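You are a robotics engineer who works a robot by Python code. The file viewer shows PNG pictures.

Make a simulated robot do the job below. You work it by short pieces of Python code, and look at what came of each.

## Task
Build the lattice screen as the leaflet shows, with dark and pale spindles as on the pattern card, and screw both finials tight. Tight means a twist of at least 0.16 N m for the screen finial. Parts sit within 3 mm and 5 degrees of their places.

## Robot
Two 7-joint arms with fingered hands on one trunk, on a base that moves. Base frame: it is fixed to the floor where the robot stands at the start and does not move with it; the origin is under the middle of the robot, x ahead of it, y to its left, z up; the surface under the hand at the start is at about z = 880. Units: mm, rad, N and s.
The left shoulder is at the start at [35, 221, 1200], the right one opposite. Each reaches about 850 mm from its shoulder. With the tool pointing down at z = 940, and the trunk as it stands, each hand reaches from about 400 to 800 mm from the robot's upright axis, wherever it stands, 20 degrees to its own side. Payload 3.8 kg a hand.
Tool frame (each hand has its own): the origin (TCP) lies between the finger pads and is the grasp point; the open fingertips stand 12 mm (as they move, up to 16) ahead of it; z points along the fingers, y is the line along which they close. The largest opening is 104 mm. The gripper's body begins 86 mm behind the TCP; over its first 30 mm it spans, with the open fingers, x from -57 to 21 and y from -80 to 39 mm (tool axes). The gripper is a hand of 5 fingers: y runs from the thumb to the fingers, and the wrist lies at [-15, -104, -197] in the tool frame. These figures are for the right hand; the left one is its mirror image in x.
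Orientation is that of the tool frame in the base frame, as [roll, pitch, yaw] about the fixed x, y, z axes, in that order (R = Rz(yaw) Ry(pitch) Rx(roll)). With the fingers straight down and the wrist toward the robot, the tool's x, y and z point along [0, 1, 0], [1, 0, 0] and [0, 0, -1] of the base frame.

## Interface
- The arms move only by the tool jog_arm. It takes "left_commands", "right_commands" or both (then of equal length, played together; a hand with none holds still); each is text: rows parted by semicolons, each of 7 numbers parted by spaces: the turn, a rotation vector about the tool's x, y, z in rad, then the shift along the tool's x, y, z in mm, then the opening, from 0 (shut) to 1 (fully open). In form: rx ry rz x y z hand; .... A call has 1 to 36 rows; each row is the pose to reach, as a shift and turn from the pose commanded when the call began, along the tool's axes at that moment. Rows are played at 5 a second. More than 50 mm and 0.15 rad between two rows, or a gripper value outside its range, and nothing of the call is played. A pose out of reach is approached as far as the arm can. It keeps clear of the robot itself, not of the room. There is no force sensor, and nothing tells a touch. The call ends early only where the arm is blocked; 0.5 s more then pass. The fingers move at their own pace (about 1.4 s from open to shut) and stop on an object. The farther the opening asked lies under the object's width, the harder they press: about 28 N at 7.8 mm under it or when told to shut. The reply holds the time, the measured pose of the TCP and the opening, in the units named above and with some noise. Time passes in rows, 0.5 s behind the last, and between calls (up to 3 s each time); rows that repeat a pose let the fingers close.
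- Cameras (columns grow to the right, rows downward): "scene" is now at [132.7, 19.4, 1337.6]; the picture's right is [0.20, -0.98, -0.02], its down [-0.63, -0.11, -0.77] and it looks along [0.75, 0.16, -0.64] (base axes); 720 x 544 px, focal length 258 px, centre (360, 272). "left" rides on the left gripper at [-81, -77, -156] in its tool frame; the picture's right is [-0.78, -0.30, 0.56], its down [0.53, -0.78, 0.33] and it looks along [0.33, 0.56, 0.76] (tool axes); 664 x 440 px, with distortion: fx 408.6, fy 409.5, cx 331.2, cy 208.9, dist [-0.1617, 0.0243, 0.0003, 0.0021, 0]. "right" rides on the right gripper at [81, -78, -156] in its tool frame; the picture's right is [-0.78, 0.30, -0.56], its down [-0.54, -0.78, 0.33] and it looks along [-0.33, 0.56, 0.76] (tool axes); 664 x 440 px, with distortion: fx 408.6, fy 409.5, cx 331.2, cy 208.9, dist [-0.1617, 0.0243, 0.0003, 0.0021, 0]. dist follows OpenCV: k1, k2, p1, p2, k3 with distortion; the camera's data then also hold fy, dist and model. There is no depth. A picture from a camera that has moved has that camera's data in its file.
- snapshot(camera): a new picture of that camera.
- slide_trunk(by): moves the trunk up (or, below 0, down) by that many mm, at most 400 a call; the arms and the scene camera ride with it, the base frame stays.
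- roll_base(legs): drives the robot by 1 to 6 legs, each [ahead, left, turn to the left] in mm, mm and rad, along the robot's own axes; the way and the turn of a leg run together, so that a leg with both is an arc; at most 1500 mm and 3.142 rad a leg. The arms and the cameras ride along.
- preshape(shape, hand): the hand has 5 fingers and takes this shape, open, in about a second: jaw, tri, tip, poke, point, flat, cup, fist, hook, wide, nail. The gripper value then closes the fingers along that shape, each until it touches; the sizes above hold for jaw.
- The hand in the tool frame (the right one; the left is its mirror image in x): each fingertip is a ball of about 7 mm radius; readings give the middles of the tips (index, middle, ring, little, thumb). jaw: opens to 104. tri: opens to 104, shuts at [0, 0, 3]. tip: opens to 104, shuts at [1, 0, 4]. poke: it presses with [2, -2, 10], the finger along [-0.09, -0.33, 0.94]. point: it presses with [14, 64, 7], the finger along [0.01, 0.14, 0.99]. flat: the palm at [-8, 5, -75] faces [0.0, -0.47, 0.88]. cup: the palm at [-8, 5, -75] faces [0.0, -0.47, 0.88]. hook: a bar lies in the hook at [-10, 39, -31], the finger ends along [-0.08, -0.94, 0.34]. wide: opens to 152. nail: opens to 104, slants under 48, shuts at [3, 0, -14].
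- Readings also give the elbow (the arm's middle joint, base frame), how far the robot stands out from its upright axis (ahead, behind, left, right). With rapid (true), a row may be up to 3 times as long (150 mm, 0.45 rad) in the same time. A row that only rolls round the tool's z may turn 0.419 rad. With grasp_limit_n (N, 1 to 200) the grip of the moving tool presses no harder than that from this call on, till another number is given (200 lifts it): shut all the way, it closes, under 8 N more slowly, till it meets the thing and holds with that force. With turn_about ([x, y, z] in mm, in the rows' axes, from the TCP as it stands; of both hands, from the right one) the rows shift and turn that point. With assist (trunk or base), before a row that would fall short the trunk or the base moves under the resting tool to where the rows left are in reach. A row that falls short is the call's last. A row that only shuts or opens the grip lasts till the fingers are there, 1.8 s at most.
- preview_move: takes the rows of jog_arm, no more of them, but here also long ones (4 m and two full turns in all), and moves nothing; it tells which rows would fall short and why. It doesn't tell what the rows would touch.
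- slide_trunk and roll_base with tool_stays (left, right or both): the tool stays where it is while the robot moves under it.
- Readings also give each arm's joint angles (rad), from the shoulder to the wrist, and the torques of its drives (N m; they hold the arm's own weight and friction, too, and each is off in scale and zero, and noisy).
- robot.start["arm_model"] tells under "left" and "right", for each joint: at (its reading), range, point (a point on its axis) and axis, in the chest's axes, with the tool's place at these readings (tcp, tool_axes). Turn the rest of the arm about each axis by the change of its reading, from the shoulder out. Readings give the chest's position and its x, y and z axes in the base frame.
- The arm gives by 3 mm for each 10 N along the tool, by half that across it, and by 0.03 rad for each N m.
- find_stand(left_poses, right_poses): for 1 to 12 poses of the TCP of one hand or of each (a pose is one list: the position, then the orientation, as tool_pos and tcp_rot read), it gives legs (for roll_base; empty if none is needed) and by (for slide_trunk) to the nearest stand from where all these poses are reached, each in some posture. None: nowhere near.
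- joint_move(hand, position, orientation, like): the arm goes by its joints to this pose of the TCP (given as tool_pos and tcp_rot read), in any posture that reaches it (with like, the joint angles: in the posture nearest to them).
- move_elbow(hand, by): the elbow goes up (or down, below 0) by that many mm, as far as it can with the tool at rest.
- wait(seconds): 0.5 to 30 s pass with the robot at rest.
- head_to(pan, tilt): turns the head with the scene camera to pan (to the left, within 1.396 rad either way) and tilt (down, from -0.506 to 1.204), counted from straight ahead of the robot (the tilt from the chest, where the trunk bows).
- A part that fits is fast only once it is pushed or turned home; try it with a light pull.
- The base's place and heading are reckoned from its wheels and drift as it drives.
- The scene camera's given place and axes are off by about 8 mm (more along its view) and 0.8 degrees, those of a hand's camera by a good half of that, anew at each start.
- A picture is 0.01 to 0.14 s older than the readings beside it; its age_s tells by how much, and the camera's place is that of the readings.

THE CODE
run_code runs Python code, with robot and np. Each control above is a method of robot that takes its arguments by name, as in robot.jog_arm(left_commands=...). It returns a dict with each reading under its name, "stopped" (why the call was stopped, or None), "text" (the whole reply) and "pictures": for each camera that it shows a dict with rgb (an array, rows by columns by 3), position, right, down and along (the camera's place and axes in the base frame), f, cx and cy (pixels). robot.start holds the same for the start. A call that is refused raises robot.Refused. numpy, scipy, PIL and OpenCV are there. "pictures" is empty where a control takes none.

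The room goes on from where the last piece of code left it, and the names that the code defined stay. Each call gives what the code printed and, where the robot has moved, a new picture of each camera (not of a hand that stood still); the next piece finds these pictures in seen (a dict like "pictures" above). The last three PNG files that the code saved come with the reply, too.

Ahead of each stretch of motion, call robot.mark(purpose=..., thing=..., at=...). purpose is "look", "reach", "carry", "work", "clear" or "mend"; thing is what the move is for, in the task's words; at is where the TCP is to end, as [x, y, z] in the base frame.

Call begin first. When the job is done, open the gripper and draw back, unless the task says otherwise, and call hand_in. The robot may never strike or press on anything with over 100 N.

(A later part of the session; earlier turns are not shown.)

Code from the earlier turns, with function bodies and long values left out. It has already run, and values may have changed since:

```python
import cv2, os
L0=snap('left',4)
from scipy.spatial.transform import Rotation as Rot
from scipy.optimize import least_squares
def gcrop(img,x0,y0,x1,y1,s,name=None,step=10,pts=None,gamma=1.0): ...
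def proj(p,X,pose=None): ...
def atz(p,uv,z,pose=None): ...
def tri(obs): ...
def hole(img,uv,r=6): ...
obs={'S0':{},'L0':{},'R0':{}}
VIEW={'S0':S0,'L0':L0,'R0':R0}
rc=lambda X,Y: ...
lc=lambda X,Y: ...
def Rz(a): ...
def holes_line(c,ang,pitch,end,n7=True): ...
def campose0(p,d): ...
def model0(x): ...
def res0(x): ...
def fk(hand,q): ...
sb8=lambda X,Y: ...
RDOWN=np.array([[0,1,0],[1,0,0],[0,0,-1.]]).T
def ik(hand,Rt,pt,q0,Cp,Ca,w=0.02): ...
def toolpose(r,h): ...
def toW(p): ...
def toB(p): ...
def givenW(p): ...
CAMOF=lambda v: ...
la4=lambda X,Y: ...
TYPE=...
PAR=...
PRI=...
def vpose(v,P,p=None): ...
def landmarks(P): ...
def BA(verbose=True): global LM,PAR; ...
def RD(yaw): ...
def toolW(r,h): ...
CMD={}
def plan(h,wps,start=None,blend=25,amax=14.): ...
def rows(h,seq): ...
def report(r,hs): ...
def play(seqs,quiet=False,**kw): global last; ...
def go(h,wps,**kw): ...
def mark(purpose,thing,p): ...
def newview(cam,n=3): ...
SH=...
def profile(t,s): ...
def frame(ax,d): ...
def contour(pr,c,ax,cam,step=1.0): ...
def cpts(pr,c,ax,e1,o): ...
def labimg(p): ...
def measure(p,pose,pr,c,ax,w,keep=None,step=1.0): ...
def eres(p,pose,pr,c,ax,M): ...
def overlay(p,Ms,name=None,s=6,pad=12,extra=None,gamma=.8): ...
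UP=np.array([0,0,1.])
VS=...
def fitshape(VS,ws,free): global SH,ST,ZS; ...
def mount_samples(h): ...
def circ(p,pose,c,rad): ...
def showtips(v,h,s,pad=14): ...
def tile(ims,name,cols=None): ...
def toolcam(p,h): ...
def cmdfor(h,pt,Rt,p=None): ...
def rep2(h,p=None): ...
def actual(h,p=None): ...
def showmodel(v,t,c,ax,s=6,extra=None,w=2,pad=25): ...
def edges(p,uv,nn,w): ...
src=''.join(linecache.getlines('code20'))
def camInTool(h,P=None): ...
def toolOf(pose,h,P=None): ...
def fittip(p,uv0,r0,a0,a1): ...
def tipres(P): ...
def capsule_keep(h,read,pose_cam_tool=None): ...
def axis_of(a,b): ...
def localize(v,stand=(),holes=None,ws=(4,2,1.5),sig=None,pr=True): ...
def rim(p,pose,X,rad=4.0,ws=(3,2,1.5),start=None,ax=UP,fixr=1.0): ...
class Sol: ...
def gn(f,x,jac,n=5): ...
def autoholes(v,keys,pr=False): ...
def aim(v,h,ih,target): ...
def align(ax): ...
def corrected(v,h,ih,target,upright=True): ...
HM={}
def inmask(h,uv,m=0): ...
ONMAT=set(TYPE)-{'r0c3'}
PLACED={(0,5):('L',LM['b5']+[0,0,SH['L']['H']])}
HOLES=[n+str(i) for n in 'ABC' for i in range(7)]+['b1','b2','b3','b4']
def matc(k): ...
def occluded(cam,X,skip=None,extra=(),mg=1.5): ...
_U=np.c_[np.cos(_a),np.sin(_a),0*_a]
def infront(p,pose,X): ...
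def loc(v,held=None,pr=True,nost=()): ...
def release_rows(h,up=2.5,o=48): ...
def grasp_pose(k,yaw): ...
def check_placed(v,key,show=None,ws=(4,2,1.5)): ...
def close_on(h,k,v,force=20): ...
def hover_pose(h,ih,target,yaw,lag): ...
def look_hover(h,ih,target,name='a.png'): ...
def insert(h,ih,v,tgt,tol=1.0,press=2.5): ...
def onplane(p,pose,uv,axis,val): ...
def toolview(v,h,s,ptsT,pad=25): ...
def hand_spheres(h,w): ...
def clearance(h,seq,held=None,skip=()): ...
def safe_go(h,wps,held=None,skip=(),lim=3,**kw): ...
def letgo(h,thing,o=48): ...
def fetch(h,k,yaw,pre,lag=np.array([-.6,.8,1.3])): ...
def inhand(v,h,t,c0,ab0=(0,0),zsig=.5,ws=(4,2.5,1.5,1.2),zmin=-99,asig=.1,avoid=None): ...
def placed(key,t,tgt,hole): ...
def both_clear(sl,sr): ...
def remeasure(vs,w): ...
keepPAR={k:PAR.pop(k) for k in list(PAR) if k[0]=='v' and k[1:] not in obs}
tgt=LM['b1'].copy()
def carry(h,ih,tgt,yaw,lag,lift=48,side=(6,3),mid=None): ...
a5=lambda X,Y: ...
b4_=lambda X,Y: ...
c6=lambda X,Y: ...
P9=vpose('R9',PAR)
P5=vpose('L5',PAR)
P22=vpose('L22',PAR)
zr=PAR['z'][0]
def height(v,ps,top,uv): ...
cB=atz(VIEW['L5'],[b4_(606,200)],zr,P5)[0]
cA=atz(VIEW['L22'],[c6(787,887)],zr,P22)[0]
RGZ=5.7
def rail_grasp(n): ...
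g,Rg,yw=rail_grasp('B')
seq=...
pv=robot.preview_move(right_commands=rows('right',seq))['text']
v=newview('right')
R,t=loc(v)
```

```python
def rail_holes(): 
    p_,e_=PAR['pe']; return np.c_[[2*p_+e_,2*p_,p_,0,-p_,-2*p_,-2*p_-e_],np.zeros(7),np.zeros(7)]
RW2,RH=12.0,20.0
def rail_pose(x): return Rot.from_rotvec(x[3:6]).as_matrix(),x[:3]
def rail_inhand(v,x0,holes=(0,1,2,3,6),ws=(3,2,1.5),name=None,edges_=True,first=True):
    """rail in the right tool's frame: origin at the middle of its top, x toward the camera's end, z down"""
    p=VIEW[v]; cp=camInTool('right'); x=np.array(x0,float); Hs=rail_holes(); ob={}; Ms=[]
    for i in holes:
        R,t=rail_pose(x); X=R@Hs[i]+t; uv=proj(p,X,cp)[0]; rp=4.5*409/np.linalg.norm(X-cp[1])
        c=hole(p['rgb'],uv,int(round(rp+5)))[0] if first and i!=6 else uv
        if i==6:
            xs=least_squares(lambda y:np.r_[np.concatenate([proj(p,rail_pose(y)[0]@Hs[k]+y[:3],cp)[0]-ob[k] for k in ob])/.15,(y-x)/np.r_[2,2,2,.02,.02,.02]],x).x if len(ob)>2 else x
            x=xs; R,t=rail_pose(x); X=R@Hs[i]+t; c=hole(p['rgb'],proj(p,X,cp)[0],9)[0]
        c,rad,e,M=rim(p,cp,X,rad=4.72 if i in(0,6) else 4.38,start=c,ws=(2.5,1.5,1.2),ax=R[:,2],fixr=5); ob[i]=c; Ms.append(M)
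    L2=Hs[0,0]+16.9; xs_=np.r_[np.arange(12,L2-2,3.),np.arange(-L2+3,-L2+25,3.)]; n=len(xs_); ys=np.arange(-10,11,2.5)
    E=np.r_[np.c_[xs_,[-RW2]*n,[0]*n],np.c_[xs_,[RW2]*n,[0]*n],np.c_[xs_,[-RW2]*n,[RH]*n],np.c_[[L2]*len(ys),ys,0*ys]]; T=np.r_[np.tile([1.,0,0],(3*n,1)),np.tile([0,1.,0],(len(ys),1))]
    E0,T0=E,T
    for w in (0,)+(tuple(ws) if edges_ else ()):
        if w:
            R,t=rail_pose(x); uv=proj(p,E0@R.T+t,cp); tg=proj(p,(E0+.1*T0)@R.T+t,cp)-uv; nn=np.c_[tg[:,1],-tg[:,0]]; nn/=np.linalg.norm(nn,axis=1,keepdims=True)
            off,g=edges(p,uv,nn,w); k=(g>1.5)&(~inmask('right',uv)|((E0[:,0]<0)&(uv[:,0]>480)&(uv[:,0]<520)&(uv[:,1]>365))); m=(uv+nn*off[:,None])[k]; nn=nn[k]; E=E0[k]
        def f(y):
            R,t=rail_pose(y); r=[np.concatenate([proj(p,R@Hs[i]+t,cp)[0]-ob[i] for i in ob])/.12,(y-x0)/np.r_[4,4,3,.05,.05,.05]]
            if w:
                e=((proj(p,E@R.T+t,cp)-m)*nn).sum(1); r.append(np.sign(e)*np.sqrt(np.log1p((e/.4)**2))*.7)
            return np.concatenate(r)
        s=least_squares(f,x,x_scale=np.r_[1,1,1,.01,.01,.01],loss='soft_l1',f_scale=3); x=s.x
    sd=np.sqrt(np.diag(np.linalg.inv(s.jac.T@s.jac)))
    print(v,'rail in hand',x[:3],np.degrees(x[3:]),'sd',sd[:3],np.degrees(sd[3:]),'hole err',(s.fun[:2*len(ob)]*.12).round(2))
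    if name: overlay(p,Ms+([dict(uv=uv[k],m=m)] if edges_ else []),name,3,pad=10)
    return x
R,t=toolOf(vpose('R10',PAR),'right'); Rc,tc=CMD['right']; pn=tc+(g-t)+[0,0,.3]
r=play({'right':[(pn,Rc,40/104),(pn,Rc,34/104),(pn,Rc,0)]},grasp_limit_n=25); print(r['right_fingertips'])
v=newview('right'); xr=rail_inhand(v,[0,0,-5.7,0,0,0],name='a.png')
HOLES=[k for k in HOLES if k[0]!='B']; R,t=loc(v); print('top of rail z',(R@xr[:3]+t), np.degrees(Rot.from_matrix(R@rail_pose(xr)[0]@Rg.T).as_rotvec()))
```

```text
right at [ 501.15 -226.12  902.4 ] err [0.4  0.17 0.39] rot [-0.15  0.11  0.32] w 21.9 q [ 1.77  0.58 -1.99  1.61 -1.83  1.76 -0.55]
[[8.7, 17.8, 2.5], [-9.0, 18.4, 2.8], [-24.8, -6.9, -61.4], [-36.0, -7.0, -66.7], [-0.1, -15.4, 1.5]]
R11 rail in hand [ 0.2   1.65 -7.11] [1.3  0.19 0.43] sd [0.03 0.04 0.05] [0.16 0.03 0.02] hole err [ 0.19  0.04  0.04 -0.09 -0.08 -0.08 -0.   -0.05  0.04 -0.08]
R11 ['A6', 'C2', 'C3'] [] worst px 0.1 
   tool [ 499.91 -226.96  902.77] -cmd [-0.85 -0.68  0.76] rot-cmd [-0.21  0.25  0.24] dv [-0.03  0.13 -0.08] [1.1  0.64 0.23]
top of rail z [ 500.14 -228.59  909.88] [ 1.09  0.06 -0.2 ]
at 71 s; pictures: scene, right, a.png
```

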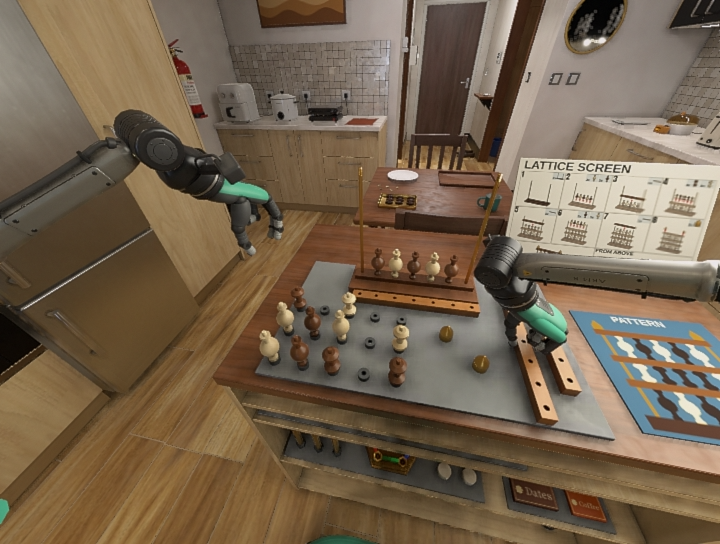

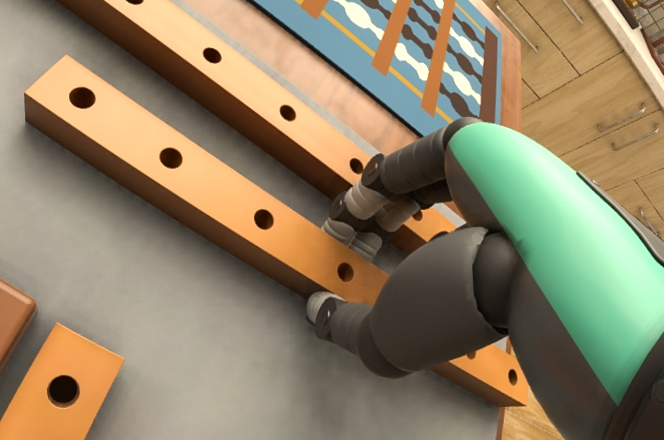

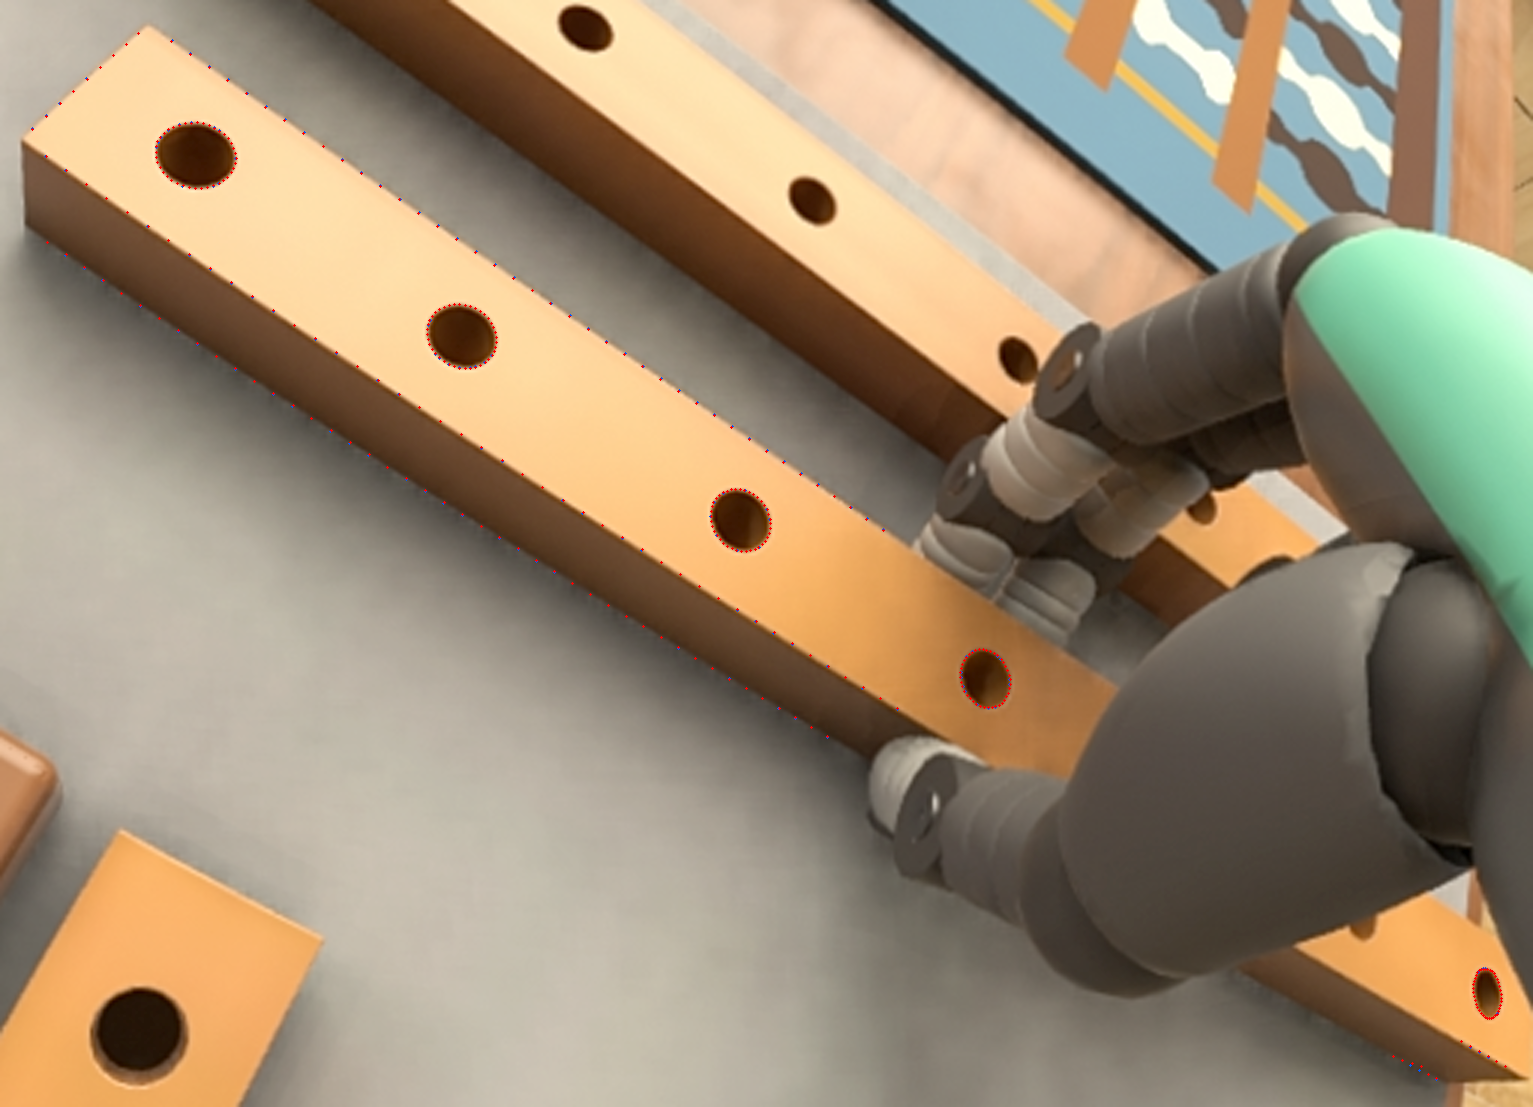

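```python
_=rail_inhand('R10',[1.1,0,-2.1,0,0,0],holes=(0,1,2,3)); R,t=toolOf(vpose('R10',PAR),'right'); print('lying rail rot',np.degrees(Rot.from_matrix(R@rail_pose(_)[0]@Rg.T).as_rotvec()),R@_[:3]+t)
def rod_pts(cam,foot,top,rad,zs,sg):
    u=(zs-foot[2])/(top[2]-foot[2]); C=foot+u[:,None]*(top-foot); d=cam[:2]-C[:,:2]; D=np.linalg.norm(d,axis=1); d=d/D[:,None]; n=np.c_[-d[:,1],d[:,0]]*sg[:,None]
    cs=(rad/D)[:,None]; N=np.c_[d*cs+n*np.sqrt(1-cs**2),0*D]; return C+rad*N,N
def rod_measure(p,ps,h,foot,top,rad,w,zlo=None,zhi=None,keep=None):
    z=np.arange(zlo or foot[2]+6,zhi or top[2]-2,3.); zs=np.r_[z,z]; sg=np.r_[np.ones(len(z)),-np.ones(len(z))]
    X,N=rod_pts(ps[1],foot,top,rad,zs,sg); k=infront(p,ps,X); zs,sg,X,N=zs[k],sg[k],X[k],N[k]
    if not len(zs): return None
    uv=proj(p,X,ps); tg=proj(p,X+[0,0,.1],ps)-uv; nn=np.c_[tg[:,1],-tg[:,0]]; nn/=np.linalg.norm(nn,axis=1,keepdims=True)
    off,g=edges(p,uv,nn,w); k=(g>1.5)&(~inmask(h,uv) if h!='scene' else True)
    if keep is not None: k&=keep(X,uv)
    if k.sum()<4: return None
    return dict(z=zs[k],sg=sg[k],m=(uv+nn*off[:,None])[k],n=nn[k],uv=uv[k])
def rod_res(p,ps,foot,top,rad,M): return ((proj(p,rod_pts(ps[1],foot,top,rad,M['z'],M['sg'])[0],ps)-M['m'])*M['n']).sum(1)
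for i,vs in (('0',['L1','L0','L2','L3','L22','L20','R7','R9','R5']),('6',['R1','R0','L5','L10','L15','L20','L2'])):
    x=np.r_[0,0,0,0,4.]
    for w in (3,2,1.5):
        F=lambda x:(LM['b'+i]+[x[0],x[1],0],LM['t'+i]+[x[2],x[3],0],x[4])
        Ms=[(v,rod_measure(VIEW[v],vpose(v,PAR),CAMOF(v),*F(x),w)) for v in vs]; Ms=[(v,M) for v,M in Ms if M]
        s=least_squares(lambda x:np.concatenate([rod_res(VIEW[v],vpose(v,PAR),*F(x),M) for v,M in Ms]),x,loss='cauchy',f_scale=.4); x=s.x
    print('rod',i,x,[(v,len(M['z']),np.median(abs(rod_res(VIEW[v],vpose(v,PAR),*F(x),M))).round(2)) for v,M in Ms])
tile([gcrop(VIEW['R1']['rgb'],240,45,285,95,14,step=0,gamma=.8),gcrop(VIEW['L0']['rgb'],255,45,300,90,14,step=0,gamma=.8)],'a.png')
```

```text
R10 rail in hand [ 1.15 -0.03 -1.95] [0.77 0.15 0.38] sd [0.04 0.07 0.14] [0.16 0.1  0.05] hole err [ 0.19  0.07  0.01 -0.09 -0.03 -0.1  -0.   -0.08]
lying rail rot [ 0.33  0.15 -0.14] [ 499.68 -226.36  909.91]
rod 0 [ 0.56  0.02 -0.77 -0.    3.88] [('L1', 163, np.float64(0.21)), ('L0', 166, np.float64(0.13)), ('L2', 40, np.float64(0.77)), ('L3', 40, np.float64(0.24)), ('L22', 66, np.float64(0.19)), ('R7', 100, np.float64(0.17)), ('R9', 93, np.float64(0.36)), ('R5', 52, np.float64(0.12))]
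rod 6 [ 0.02  0.19 -0.1  -0.12  3.88] [('R1', 167, np.float64(0.41)), ('R0', 105, np.float64(0.19)), ('L5', 98, np.float64(0.28)), ('L10', 92, np.float64(0.21)), ('L15', 59, np.float64(0.11)), ('L20', 33, np.float64(0.14)), ('L2', 13, np.float64(0.06))]
at 71 s; pictures: a.png
```

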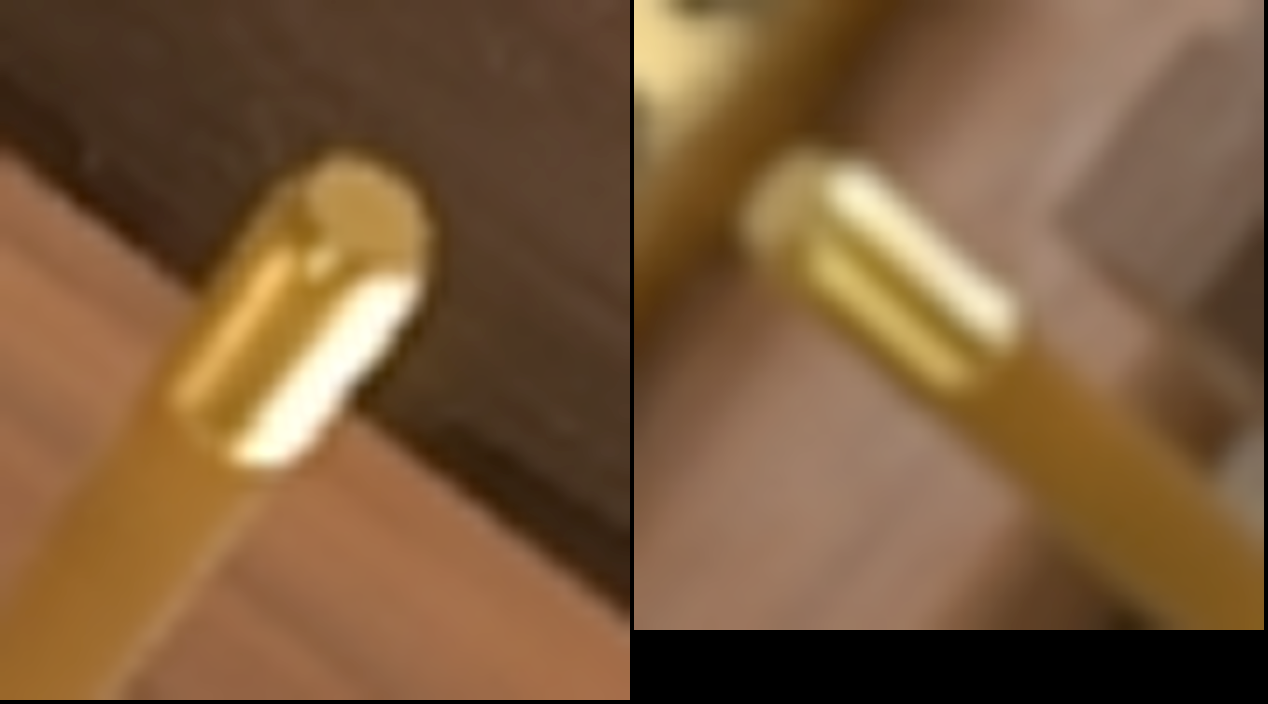

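```python
RODM={}
i0=src.index('def BA('); i1=src.index('import time')
BAsrc=src[i0:i1].replace("least_squares(lambda x:np.concatenate(parts(x)),np.concatenate([PAR[k] for k in keys]),jac,x_scale='jac',loss='soft_l1',f_scale=3,max_nfev=nfev)","gn(lambda x:np.concatenate(parts(x)),np.concatenate([PAR[k] for k in keys]),jac,nfev)").replace("        return np.concatenate(r)\n    vs=","        for i,M in RODM.get(v,[]):\n            e=rod_res(VIEW[v],pose,pts['b'+i],pts['t'+i],3.9,M); r.append(np.sign(e)*np.sqrt(np.log1p((e/.4)**2))*.35)\n        return np.concatenate(r)\n    vs=")
assert 'RODM' in BAsrc; exec(BAsrc,globals())
for i,vs in (('0',['L1','L0','L2','L3','L22','R7','R5']),('6',['R1','R0','L5','L10','L15','L20','L2'])):
    for v in vs:
        M=rod_measure(VIEW[v],vpose(v,PAR),CAMOF(v),LM['b'+i],LM['t'+i],3.9,2)
        if M: RODM.setdefault(v,[]).append((i,M))
def cleanBA(drop=()):
    for v in drop: obs.pop(v,None)
    for k in list(PAR):
        if k[0]=='v' and k[1:] not in obs: keepPAR[k]=PAR.pop(k); PRI.pop(k,None)
    BA()
    for k in keepPAR: PAR[k]=keepPAR[k]
VS['R7']=['r0c2']; remeasure(['R7'],1.5)
cleanBA(['R6','R8','R9','R11','L23'])
for key in PLACED: PLACED[key]=('L',LM['b%d'%key[1]]+[0,0,SH['L']['H']])
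def rail_target(ztop,xr,tilt=0.):
    """tool pose that puts the rail level over the rods, its top at ztop"""
    Rr=Rz(PAR['b'][2]+np.pi/2)@Rot.from_euler('x',tilt,degrees=True).as_matrix()@RDOWN; Rt,tt=rail_pose(xr); R=Rr@Rt.T
    return np.r_[LM['b3'][:2],ztop]-R@tt,R
def rail_clear(seq,xr,skip=()):
    Rt,tt=rail_pose(xr); G=np.array([[x,y,z] for x in np.linspace(-145,145,59) for y in(-12,12) for z in(0,20)])@Rt.T+tt; out={}
    for p,R,o in seq:
        X=G@R.T+p
        for k,(t,c) in list(PLACED.items())+[(k,(TYPE[k][1],matc(k))) for k in ONMAT]:
            d=np.hypot(np.maximum(np.linalg.norm(X[:,:2]-c[:2],axis=1)-17,0),np.maximum(abs(X[:,2]-c[2])-SH[t]['H']-9,0)).min(); out[k]=min(out.get(k,1e9),d)
        for k in('b0','b6'): out[k]=min(out.get(k,1e9),np.hypot(np.maximum(np.linalg.norm(X[:,:2]-LM[k][:2],axis=1)-12,0),np.maximum(X[:,2]-PAR['z'][2],0)).min())
    o=sorted(out.items(),key=lambda kv:kv[1])[:3]; print('rail clear',[(k,round(float(d),1)) for k,d in o]); return o[0][1]
ZT=PAR['z'][2]; xr0=xr.copy(); xr0[3]-=np.radians(.5)
hov,Rh=rail_target(ZT+20+6,xr0); tc=CMD['right'][1]
seq=plan('right',[(tc+[0,0,15],None,None,10),(tc+[-5,0,70],None,None,30),([485,-165,1080],RD(-50),None,42),([545,-35,1218],Rh,None,42),(hov+[0,0,14],None,None,30),(hov,None,None,8)])
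print(len(seq),hov); assert clearance('right',seq)>3; rail_clear(seq,xr)
pv=robot.preview_move(right_commands=rows('right',seq))['text']; print(pv)
```

```text
cost 435.9 6580 {'L': {'a': 17.0, 'c': 18.37, 'rn': 5.66, 'zn': 26.65, 'rc': 8.9, 'H': 34.81, 'hb': 1.97, 'rp': 2.92, 'lp': 9.2, 'ch': 1.0}, 'S': {'a': 14.96, 'zb': 17.45, 'hb': 0.19, 'rn': 6.91, 'zn': 11.05, 'rc': 8.85, 'H': 26.33, 'rp': 2.92, 'lp': 9.2, 'ch': 1.0}}
mS [0.95 0.04 0.15] [-0.94 -7.14  0.64] sd [0.13 0.14 0.13] [1.08 0.98 1.1 ]
mL [-0.07  0.22 -0.29] [ 0.08 -3.42  6.56] sd [0.08 0.07 0.08] [0.42 0.42 0.78]
mR [ 0.2  -0.11  0.03] [-2.04  3.79  2.99] sd [0.09 0.09 0.1 ] [0.46 0.44 0.73]
odo [-1.49  3.23 -0.  ] sd [0.76 0.94 0.  ] 
pe [43.98 39.95] sd [0.06 0.06] 
z [ 909.56  919.63 1181.38  901.38  959.96] sd [0.84 0.85 0.78 0.87 1.  ] 
A [578.22 -13.54  -1.57] sd [0.49 0.41 0.  ] -90.12
B [ 499.98 -226.37   -3.15] sd [0.57 0.5  0.  ] -180.24
C [ 557.17 -285.06   -3.16] sd [0.65 0.56 0.  ] -181.0
b [648.17  -6.67  -1.57] sd [0.54 0.45 0.  ] -90.14
S0 rms 0.42 dv [0.   0.03 0.02] [-0.18 -0.35 -0.29]
L0 rms 0.33 dv [ 0.06 -0.    0.08] [-0.4   0.24  0.83]
R0 rms 0.35 dv [-0.07 -0.05 -0.04] [ 0.56  0.74 -0.03]
S1 rms 0.35 dv [ 0.06 -0.03 -0.01] [0.15 0.17 0.31]
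L1 rms 0.34 dv [ 0.03  0.06 -0.01] [-0.84 -0.04 -0.22]
R1 rms 0.38 dv [-0.01  0.07 -0.03] [ 0.93  1.26 -0.2 ]
L2 rms 0.52 dv [-0.02 -0.05 -0.  ] [-0.35  0.23  0.22]
L3 rms 0.38 dv [-0.07  0.01  0.01] [-1.08  1.32 -0.14]
L4 rms 0.34 dv [-0.02 -0.1  -0.07] [-0.52 -0.55  0.49]
L5 rms 0.28 dv [-0.06  0.07 -0.05] [0.27 0.72 0.99]
L8 rms 0.22 dv [-0.05  0.06 -0.07] [ 0.3  -0.22 -0.18]
L10 rms 0.32 dv [-0.   -0.01  0.1 ] [0.08 0.21 0.14]
L15 rms 0.12 dv [-0.04 -0.05 -0.02] [-0.11  0.31  0.27]
L18 rms 0.38 dv [ 0.   -0.03 -0.05] [ 0.45 -0.04 -0.71]
L20 rms 0.18 dv [-0.04  0.06  0.04] [ 1.22  0.49 -0.37]
R5 rms 0.41 dv [0.09 0.04 0.07] [ 0.36  0.1  -0.05]
L22 rms 0.3 dv [-0.   -0.04 -0.  ] [ 0.13 -1.09 -0.65]
R7 rms 0.2 dv [-0.08 -0.05  0.03] [-0.44  0.54  0.45]
R10 rms 0.35 dv [-0.08  0.14 -0.11] [ 0.6  -0.18 -0.24]
23 [ 646.61   -6.91 1200.25]
clear [('b6', 24.2), ((0, 5), 71.3), ((0, 4), 96.6), ('b0', 110.7)]
rail clear [('b0', 5.9), ('b6', 5.9), ((0, 5), 35.2)]
every row is in reach
right fingertips at the last pose, as now bent (base frame): [[721.0, 97.0, 1198.0], [728.0, 81.0, 1198.0], [709.0, 57.0, 1262.0], [713.0, 46.0, 1268.0], [694.0, 77.0, 1199.0]]
at 71 s; pictures: scene
```

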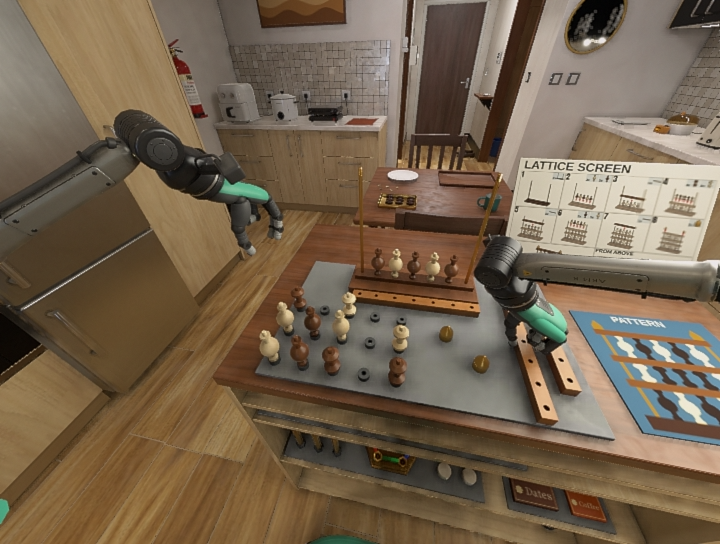

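```python
pre=hov+[-32,0,6]
seq=plan('right',[(tc+[0,0,15],None,None,10),(tc+[-5,0,70],None,None,30),([485,-165,1080],RD(-50),None,42),([545,-35,1205],Rh,None,42),(pre,None,None,25)])
assert clearance('right',seq)>3 and rail_clear(seq,xr)>8
mark('carry','first rail',np.r_[hov[:2],1003])
r=play({'right':seq})
v=newview('right'); xr=rail_inhand(v,xr,name='a.png')
gcrop(VIEW[v]['rgb'],0,0,664,440,2,'b.png',step=20,pts=proj(VIEW[v],np.array([LM[k] for k in HOLES+['t0','b0']]),vpose(v,PAR)))
```

```text
clear [('b6', 24.2), ((0, 5), 71.3), ((0, 4), 96.6), ('b0', 111.0)]
rail clear [('b6', 11.4), ('b0', 14.5), ((0, 5), 35.5)]
right at [ 615.09   -4.64 1207.  ] err [0.48 2.27 0.75] rot [-0.1   0.31  0.09] w 21.8 q [ 2.12  0.22 -1.65  1.13 -1.69  1.38 -2.22]
R12 rail in hand [-0.82  1.79 -6.93] [1.43 0.7  0.43] sd [0.03 0.04 0.05] [0.19 0.03 0.02] hole err [ 0.07 -0.    0.07 -0.02  0.   -0.14 -0.01 -0.13  0.02 -0.02]
at 76 s; pictures: scene, right, a.png, b.png
```

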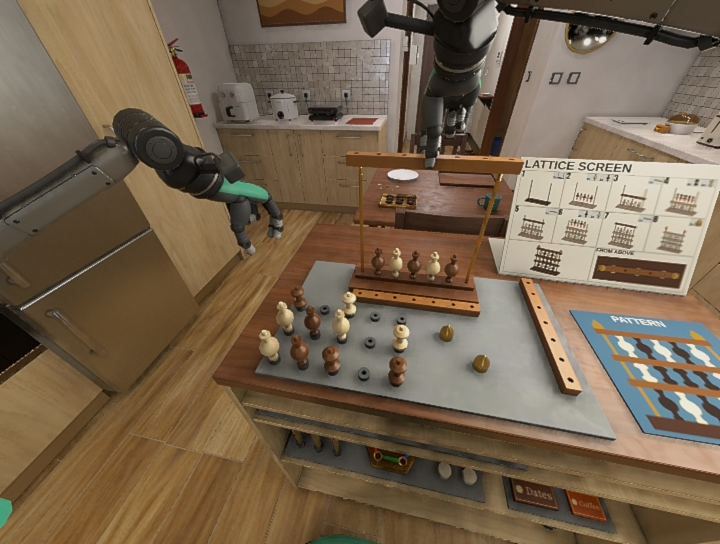

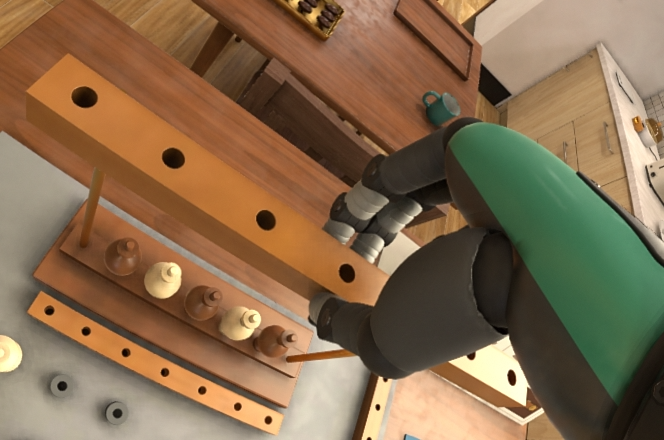

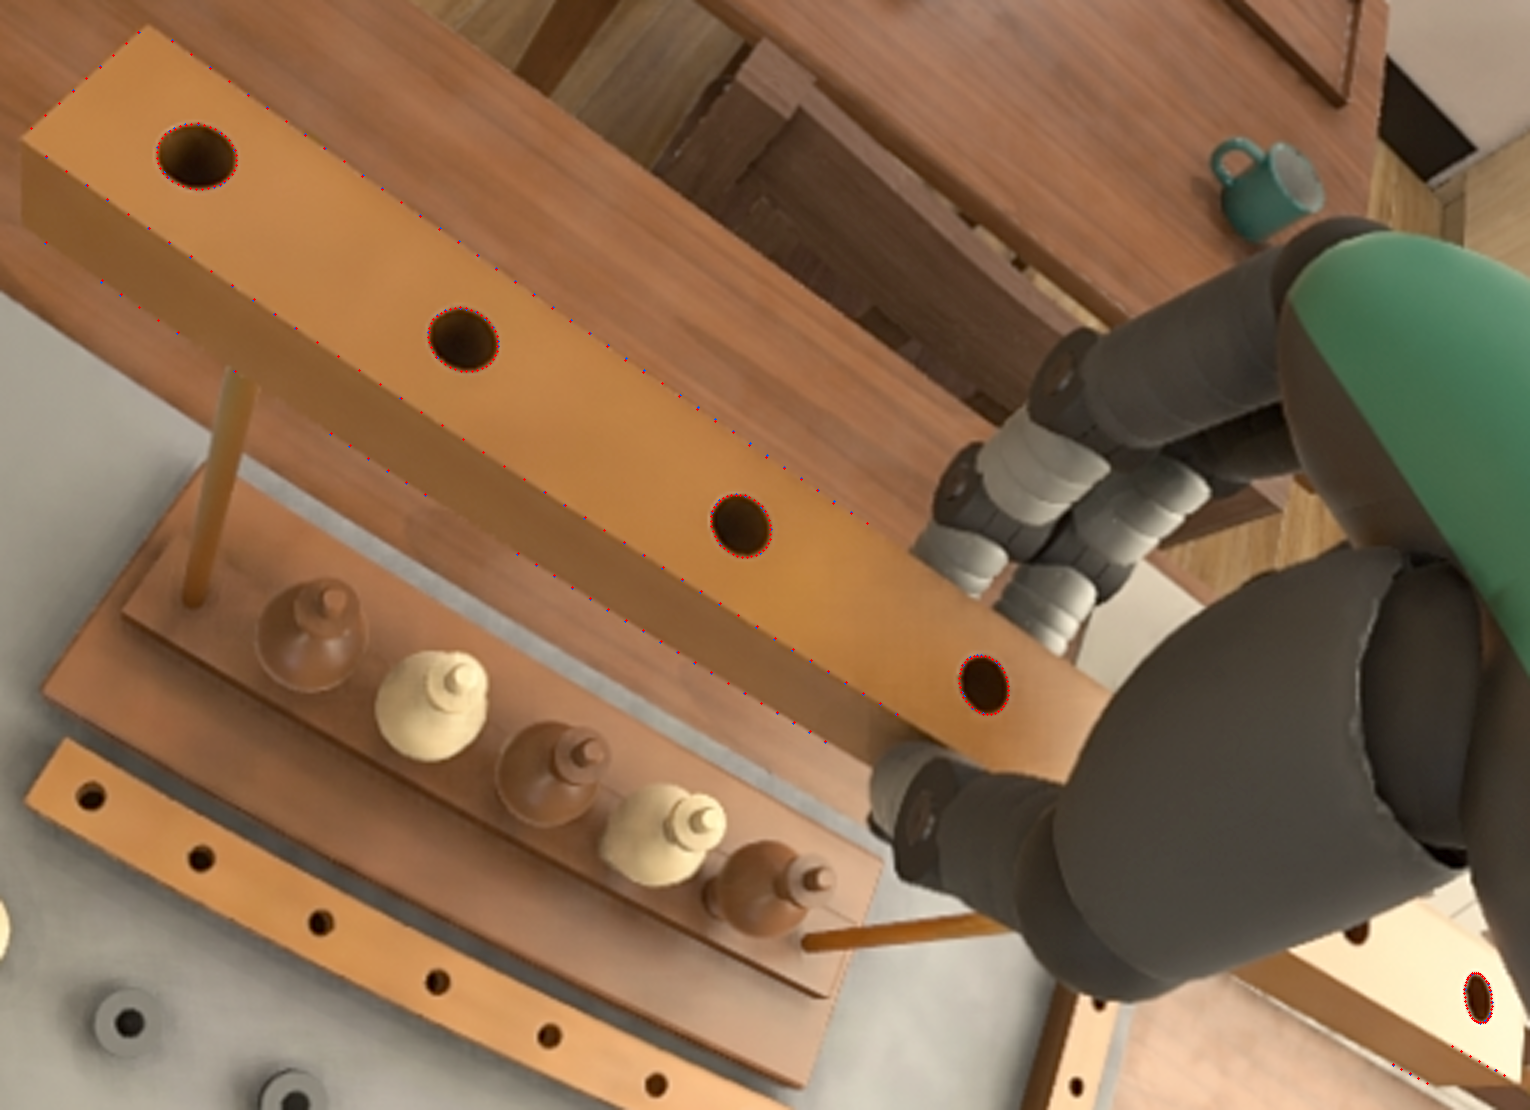

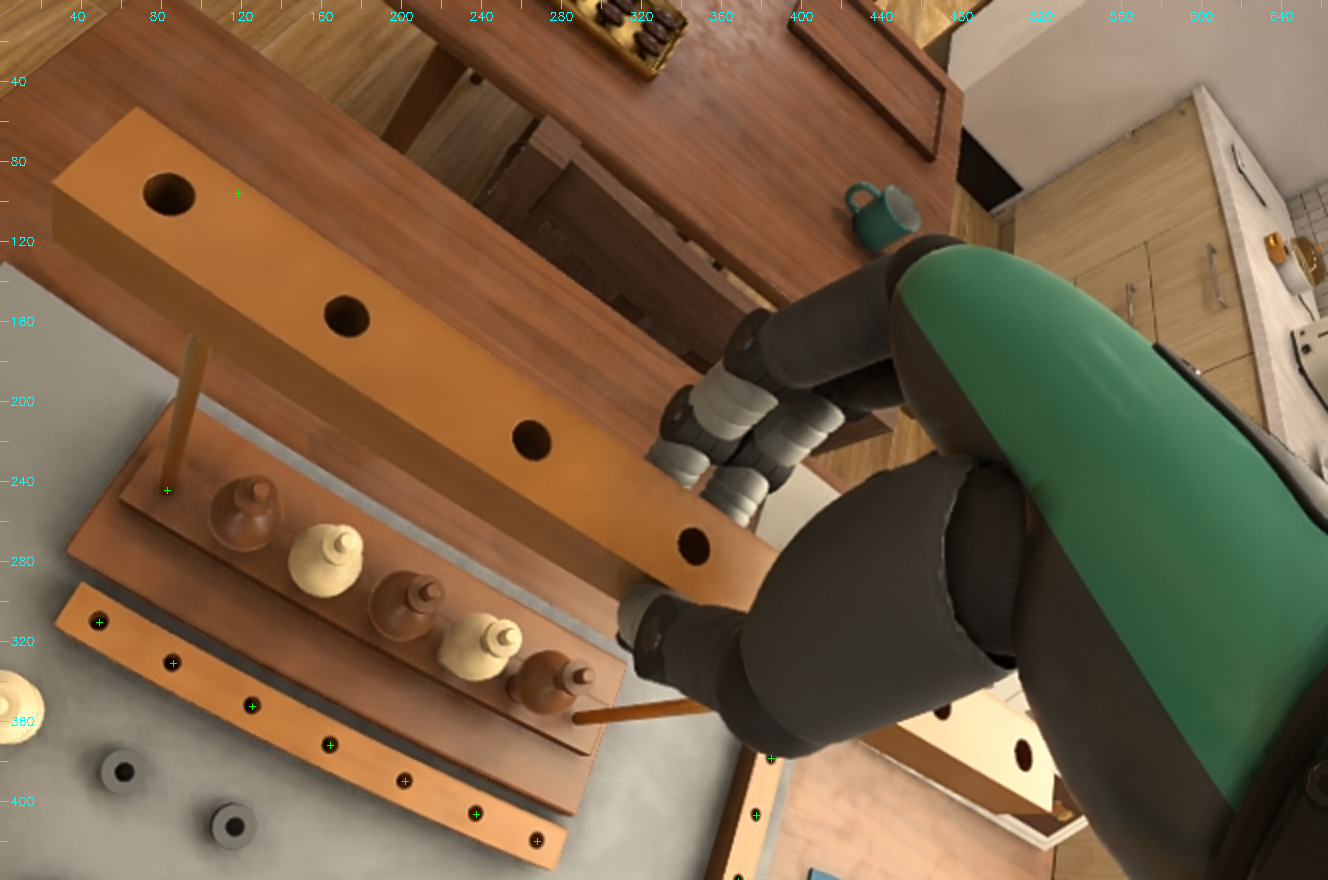

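```python
VSIG=np.r_[[.0014]*3,[.8]*3]
def railmask(xr):
    Rt,tt=rail_pose(xr); G=np.array([[x,y,z] for x in np.linspace(-146,146,30) for y in(-13,13) for z in(-1,21)])@Rt.T+tt
    uv=proj(L0,G,camInTool('right')); m=np.zeros((440,664),np.uint8)
    for i in range(29): cv2.fillConvexPoly(m,cv2.convexHull(uv[4*i:4*i+8].round().astype(np.int32)),1)
    m=cv2.dilate(m,np.ones((5,5),np.uint8))>0
    return lambda uv:m[np.clip(uv[:,1].astype(int),0,439),np.clip(uv[:,0].astype(int),0,663)]
def loc2(v,xr=None,held=None,rods='06',zlo=None,pr=True,name=None,extra_holes=True):
    p=VIEW[v]; h=CAMOF(v); PAR.setdefault('v'+v,np.zeros(6)); pose=vpose(v,PAR); rm=railmask(xr) if xr is not None else (lambda uv:np.zeros(len(uv),bool)); ex=[]
    if held is not None:
        R,t=toolOf(pose,h); ex=[('h',(held['t'],R@held['c']+t))]
    ks=[k for k in HOLES if infront(p,pose,LM[k])[0] and not inmask(h,proj(p,LM[k]+7*_U,pose)).any() and not rm(proj(p,LM[k]+7*_U,pose)).any() and not occluded(pose[1],LM[k]+6*_U,None,ex).any()]
    obs[v]={}; HM_=autoholes(v,ks); o=obs[v]; d=PAR['v'+v].copy(); Rr,tr=toolW(p['read'],h)
    stand=[k for k in sorted(ONMAT) if infront(p,pose,matc(k))[0] and not inmask(h,proj(p,matc(k),pose),8)[0] and not rm(proj(p,matc(k),pose))[0]]
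    ps_=lambda d:vpose(v,{'m'+v[0]:PAR['m'+v[0]],'v'+v:d})
    for w in ((0,) if o else ())+((3,2,1.5) if o else (5,3,2,1.5)):
        Ms=[];Ss=[]
        if w:
            ps=ps_(d)
            for i in rods:
                def kp(X,uv):
                    V=ps[1]-X; V/=np.linalg.norm(V,axis=1,keepdims=True); return ~rm(uv)&~occluded(ps[1],X+V*22,None,ex)
                M=rod_measure(p,ps,h,LM['b'+i],LM['t'+i],3.9,w,zlo=zlo,keep=kp)
                if M: Ms.append((i,M))
            for k in stand:
                t=TYPE[k][1]; H=SH[t]['H']; prf=profile(t,SH[t])
                M=measure(p,ps,prf,matc(k),UP,w,lambda X,uv,z:(z>-H-.1)&~inmask(h,uv)&~rm(uv)&~occluded(ps[1],X,k,ex),1.5)
                if len(M['m'])>5: Ss.append((prf,matc(k),M))
        def f(d):
            ps=ps_(d); r=[d/VSIG,(toolOf(ps,h)[1]-tr)/1.2]; sc=.4*max(1,w/2)
            if o: r.append(((proj(p,np.array([LM[k] for k in o]),ps)-np.array(list(o.values())))/.13).ravel())
            for i,M in Ms:
                e=rod_res(p,ps,LM['b'+i],LM['t'+i],3.9,M); r.append(np.sign(e)*np.sqrt(np.log1p((e/sc)**2))*.5)
            for prf,c,M in Ss:
                e=eres(p,ps,prf,c,UP,M); r.append(np.sign(e)*np.sqrt(np.log1p((e/sc)**2))*.5)
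            return np.concatenate(r)
        s=least_squares(f,d,x_scale=VSIG,loss='soft_l1',f_scale=3); d=s.x
    PAR['v'+v]=d; R,t=toolOf(ps_(d),h); Rc,tc=p['cmd'][h]
    Jt=np.array([(toolOf(ps_(d+np.eye(6)[j]*1e-5),h)[1]-t)/1e-5 for j in range(6)]).T; sdt=np.sqrt(np.diag(Jt@np.linalg.inv(s.jac.T@s.jac)@Jt.T))
    e=np.abs(proj(p,np.array([LM[k] for k in o]),ps_(d))-np.array(list(o.values()))).max() if o else 0
    if pr: print(v,list(o),stand,[(i,len(M['z']),np.median(abs(rod_res(p,ps_(d),LM['b'+i],LM['t'+i],3.9,M))).round(2).item()) for i,M in Ms],'worst px',round(e,2),'\n   tool',t,'sd',sdt,'-cmd',t-tc,'rot-cmd',np.degrees(Rot.from_matrix(R@Rc.T).as_rotvec()),'dv',np.degrees(d[:3]),d[3:])
    if name: overlay(p,HM_+[M for i,M in Ms]+[M for _,_,M in Ss],name,3,pad=10)
    return R,t
def rail_state(R,t,xr):
    Rt,tt=rail_pose(xr); Hs=rail_holes()[[0,6]]+[0,0,20]; B=(Hs@Rt.T+tt)@R.T+t
    rot=np.degrees(Rot.from_matrix(R@Rt@(Rz(PAR['b'][2]+np.pi/2)@RDOWN).T).as_rotvec())
    print('lower mouths - rod tops: left',B[0]-LM['t0'],'right',B[1]-LM['t6'],'rail rot',rot); return B,rot
def unbias(xr):
    y=xr.copy(); y[3]-=np.radians(.35); return y
R,t=loc2('R12',xr,name='a.png'); rail_state(R,t,unbias(xr))
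```

```text
R12 ['A0', 'A1', 'A2', 'A3', 'A4', 'A5', 'A6'] [] [('0', 98, 0.18)] worst px 0.08 
   tool [ 615.31   -5.84 1206.72] sd [0.31 0.22 0.26] -cmd [0.7  1.07 0.47] rot-cmd [-0.07  0.21  0.06] dv [-0.01  0.05 -0.05] [-0.51  0.53  0.51]
lower mouths - rod tops: left [-31.45   0.21  13.28] right [-31.16   0.21  11.31] rail rot [0.44 0.49 0.07]
at 76 s; pictures: a.png
```

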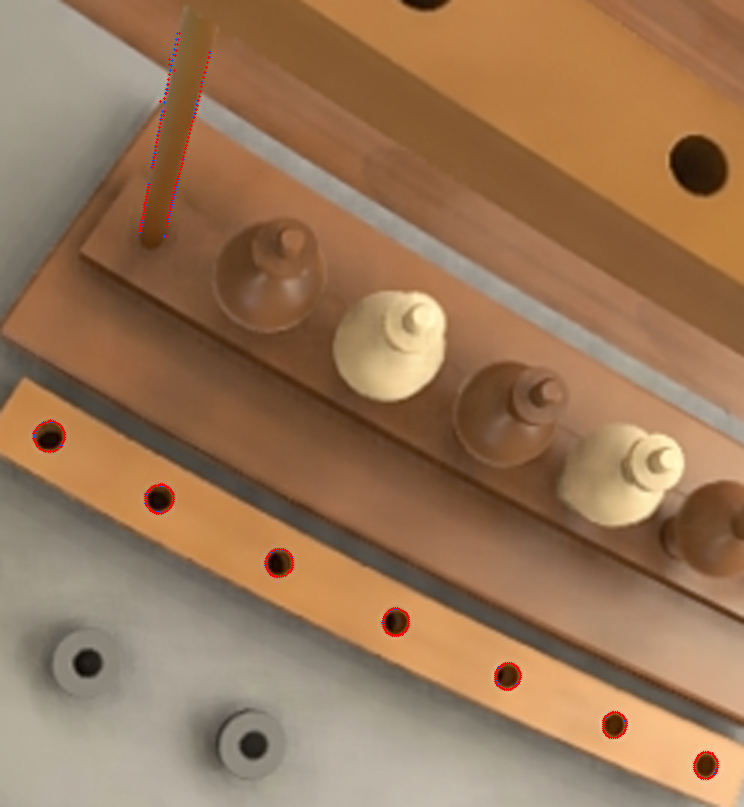

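```python
_pc=np.array([(322,225),(332,190),(362,158),(440,116),(480,113),(560,148),(664,213),(664,440),(560,440),(530,400),(505,345),(425,378),(388,382),(360,358),(318,342),(303,310),(315,288),(372,296),(382,272),(350,257)])
HMO=dict(HM); HMC={}
for h in('left','right'):
    m=np.zeros((440,664),np.uint8); cv2.fillPoly(m,[_pc if h=='right' else (_pc*[-1,1]+[667,12])],1); HMC[h]=cv2.dilate(m,np.ones((9,9) if h=='right' else (21,21),np.uint8))>0
HM['right']=HMC['right']
R,t=loc2('R12',xr); rail_state(R,t,unbias(xr))
def rail_cmd(R,t,xr,ztop):
    tn,Rn=rail_target(ztop,unbias(xr)); Rc,tc=CMD['right']; return tc+(tn-t),Rn@R.T@Rc
pc,Rc=rail_cmd(R,t,xr,ZT+20+3)
r=go('right',[(pc+[-3,0,7],Rc,None,14),(pc,None,None,5)])
v=newview('right'); xr=rail_inhand(v,xr); R,t=loc2(v,xr,name='a.png'); rail_state(R,t,unbias(xr))
s_=newview('scene',6); tile([gcrop(VIEW[s_]['rgb'],340,140,385,190,14,step=0),gcrop(VIEW[s_]['rgb'],475,145,520,195,14,step=0)],'b.png')
```

```text
R12 ['A0', 'A1', 'A2', 'A3', 'A4', 'A5', 'A6', 'C1'] [] [('0', 97, 0.18), ('6', 59, 0.11)] worst px 0.08 
   tool [ 615.12   -5.84 1206.83] sd [0.27 0.2  0.24] -cmd [0.51 1.06 0.58] rot-cmd [-0.08  0.18  0.05] dv [ 0.01  0.08 -0.03] [-0.57  0.73  0.3 ]
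lower mouths - rod tops: left [-31.63   0.2   13.39] right [-31.36   0.21  11.42] rail rot [0.44 0.46 0.06]
right at [ 646.17   -6.28 1198.1 ] err [0.16 0.73 1.27] rot [ 0.   -0.04  0.16] w 21.8 q [ 2.08  0.14 -1.66  0.97 -1.71  1.33 -2.31]
R13 rail in hand [-0.81  1.77 -6.94] [1.38 0.72 0.38] sd [0.03 0.04 0.05] [0.18 0.03 0.02] hole err [ 0.13  0.    0.04 -0.03 -0.   -0.13 -0.02 -0.11  0.03 -0.04]
R13 ['A0', 'A1', 'A2', 'A3', 'A4', 'C0'] [] [('0', 143, 0.2), ('6', 130, 0.08)] worst px 0.06 
   tool [ 646.27   -6.55 1196.85] sd [0.13 0.12 0.25] -cmd [0.27 0.47 0.03] rot-cmd [-0.04 -0.07  0.15] dv [-0.05  0.02  0.1 ] [-0.02  0.32  0.17]
lower mouths - rod tops: left [-0.51 -0.57  2.59] right [ 0.15 -0.57  2.34] rail rot [ 0.06 -0.3   0.15]
at 77 s; pictures: scene, right, a.png, b.png
```

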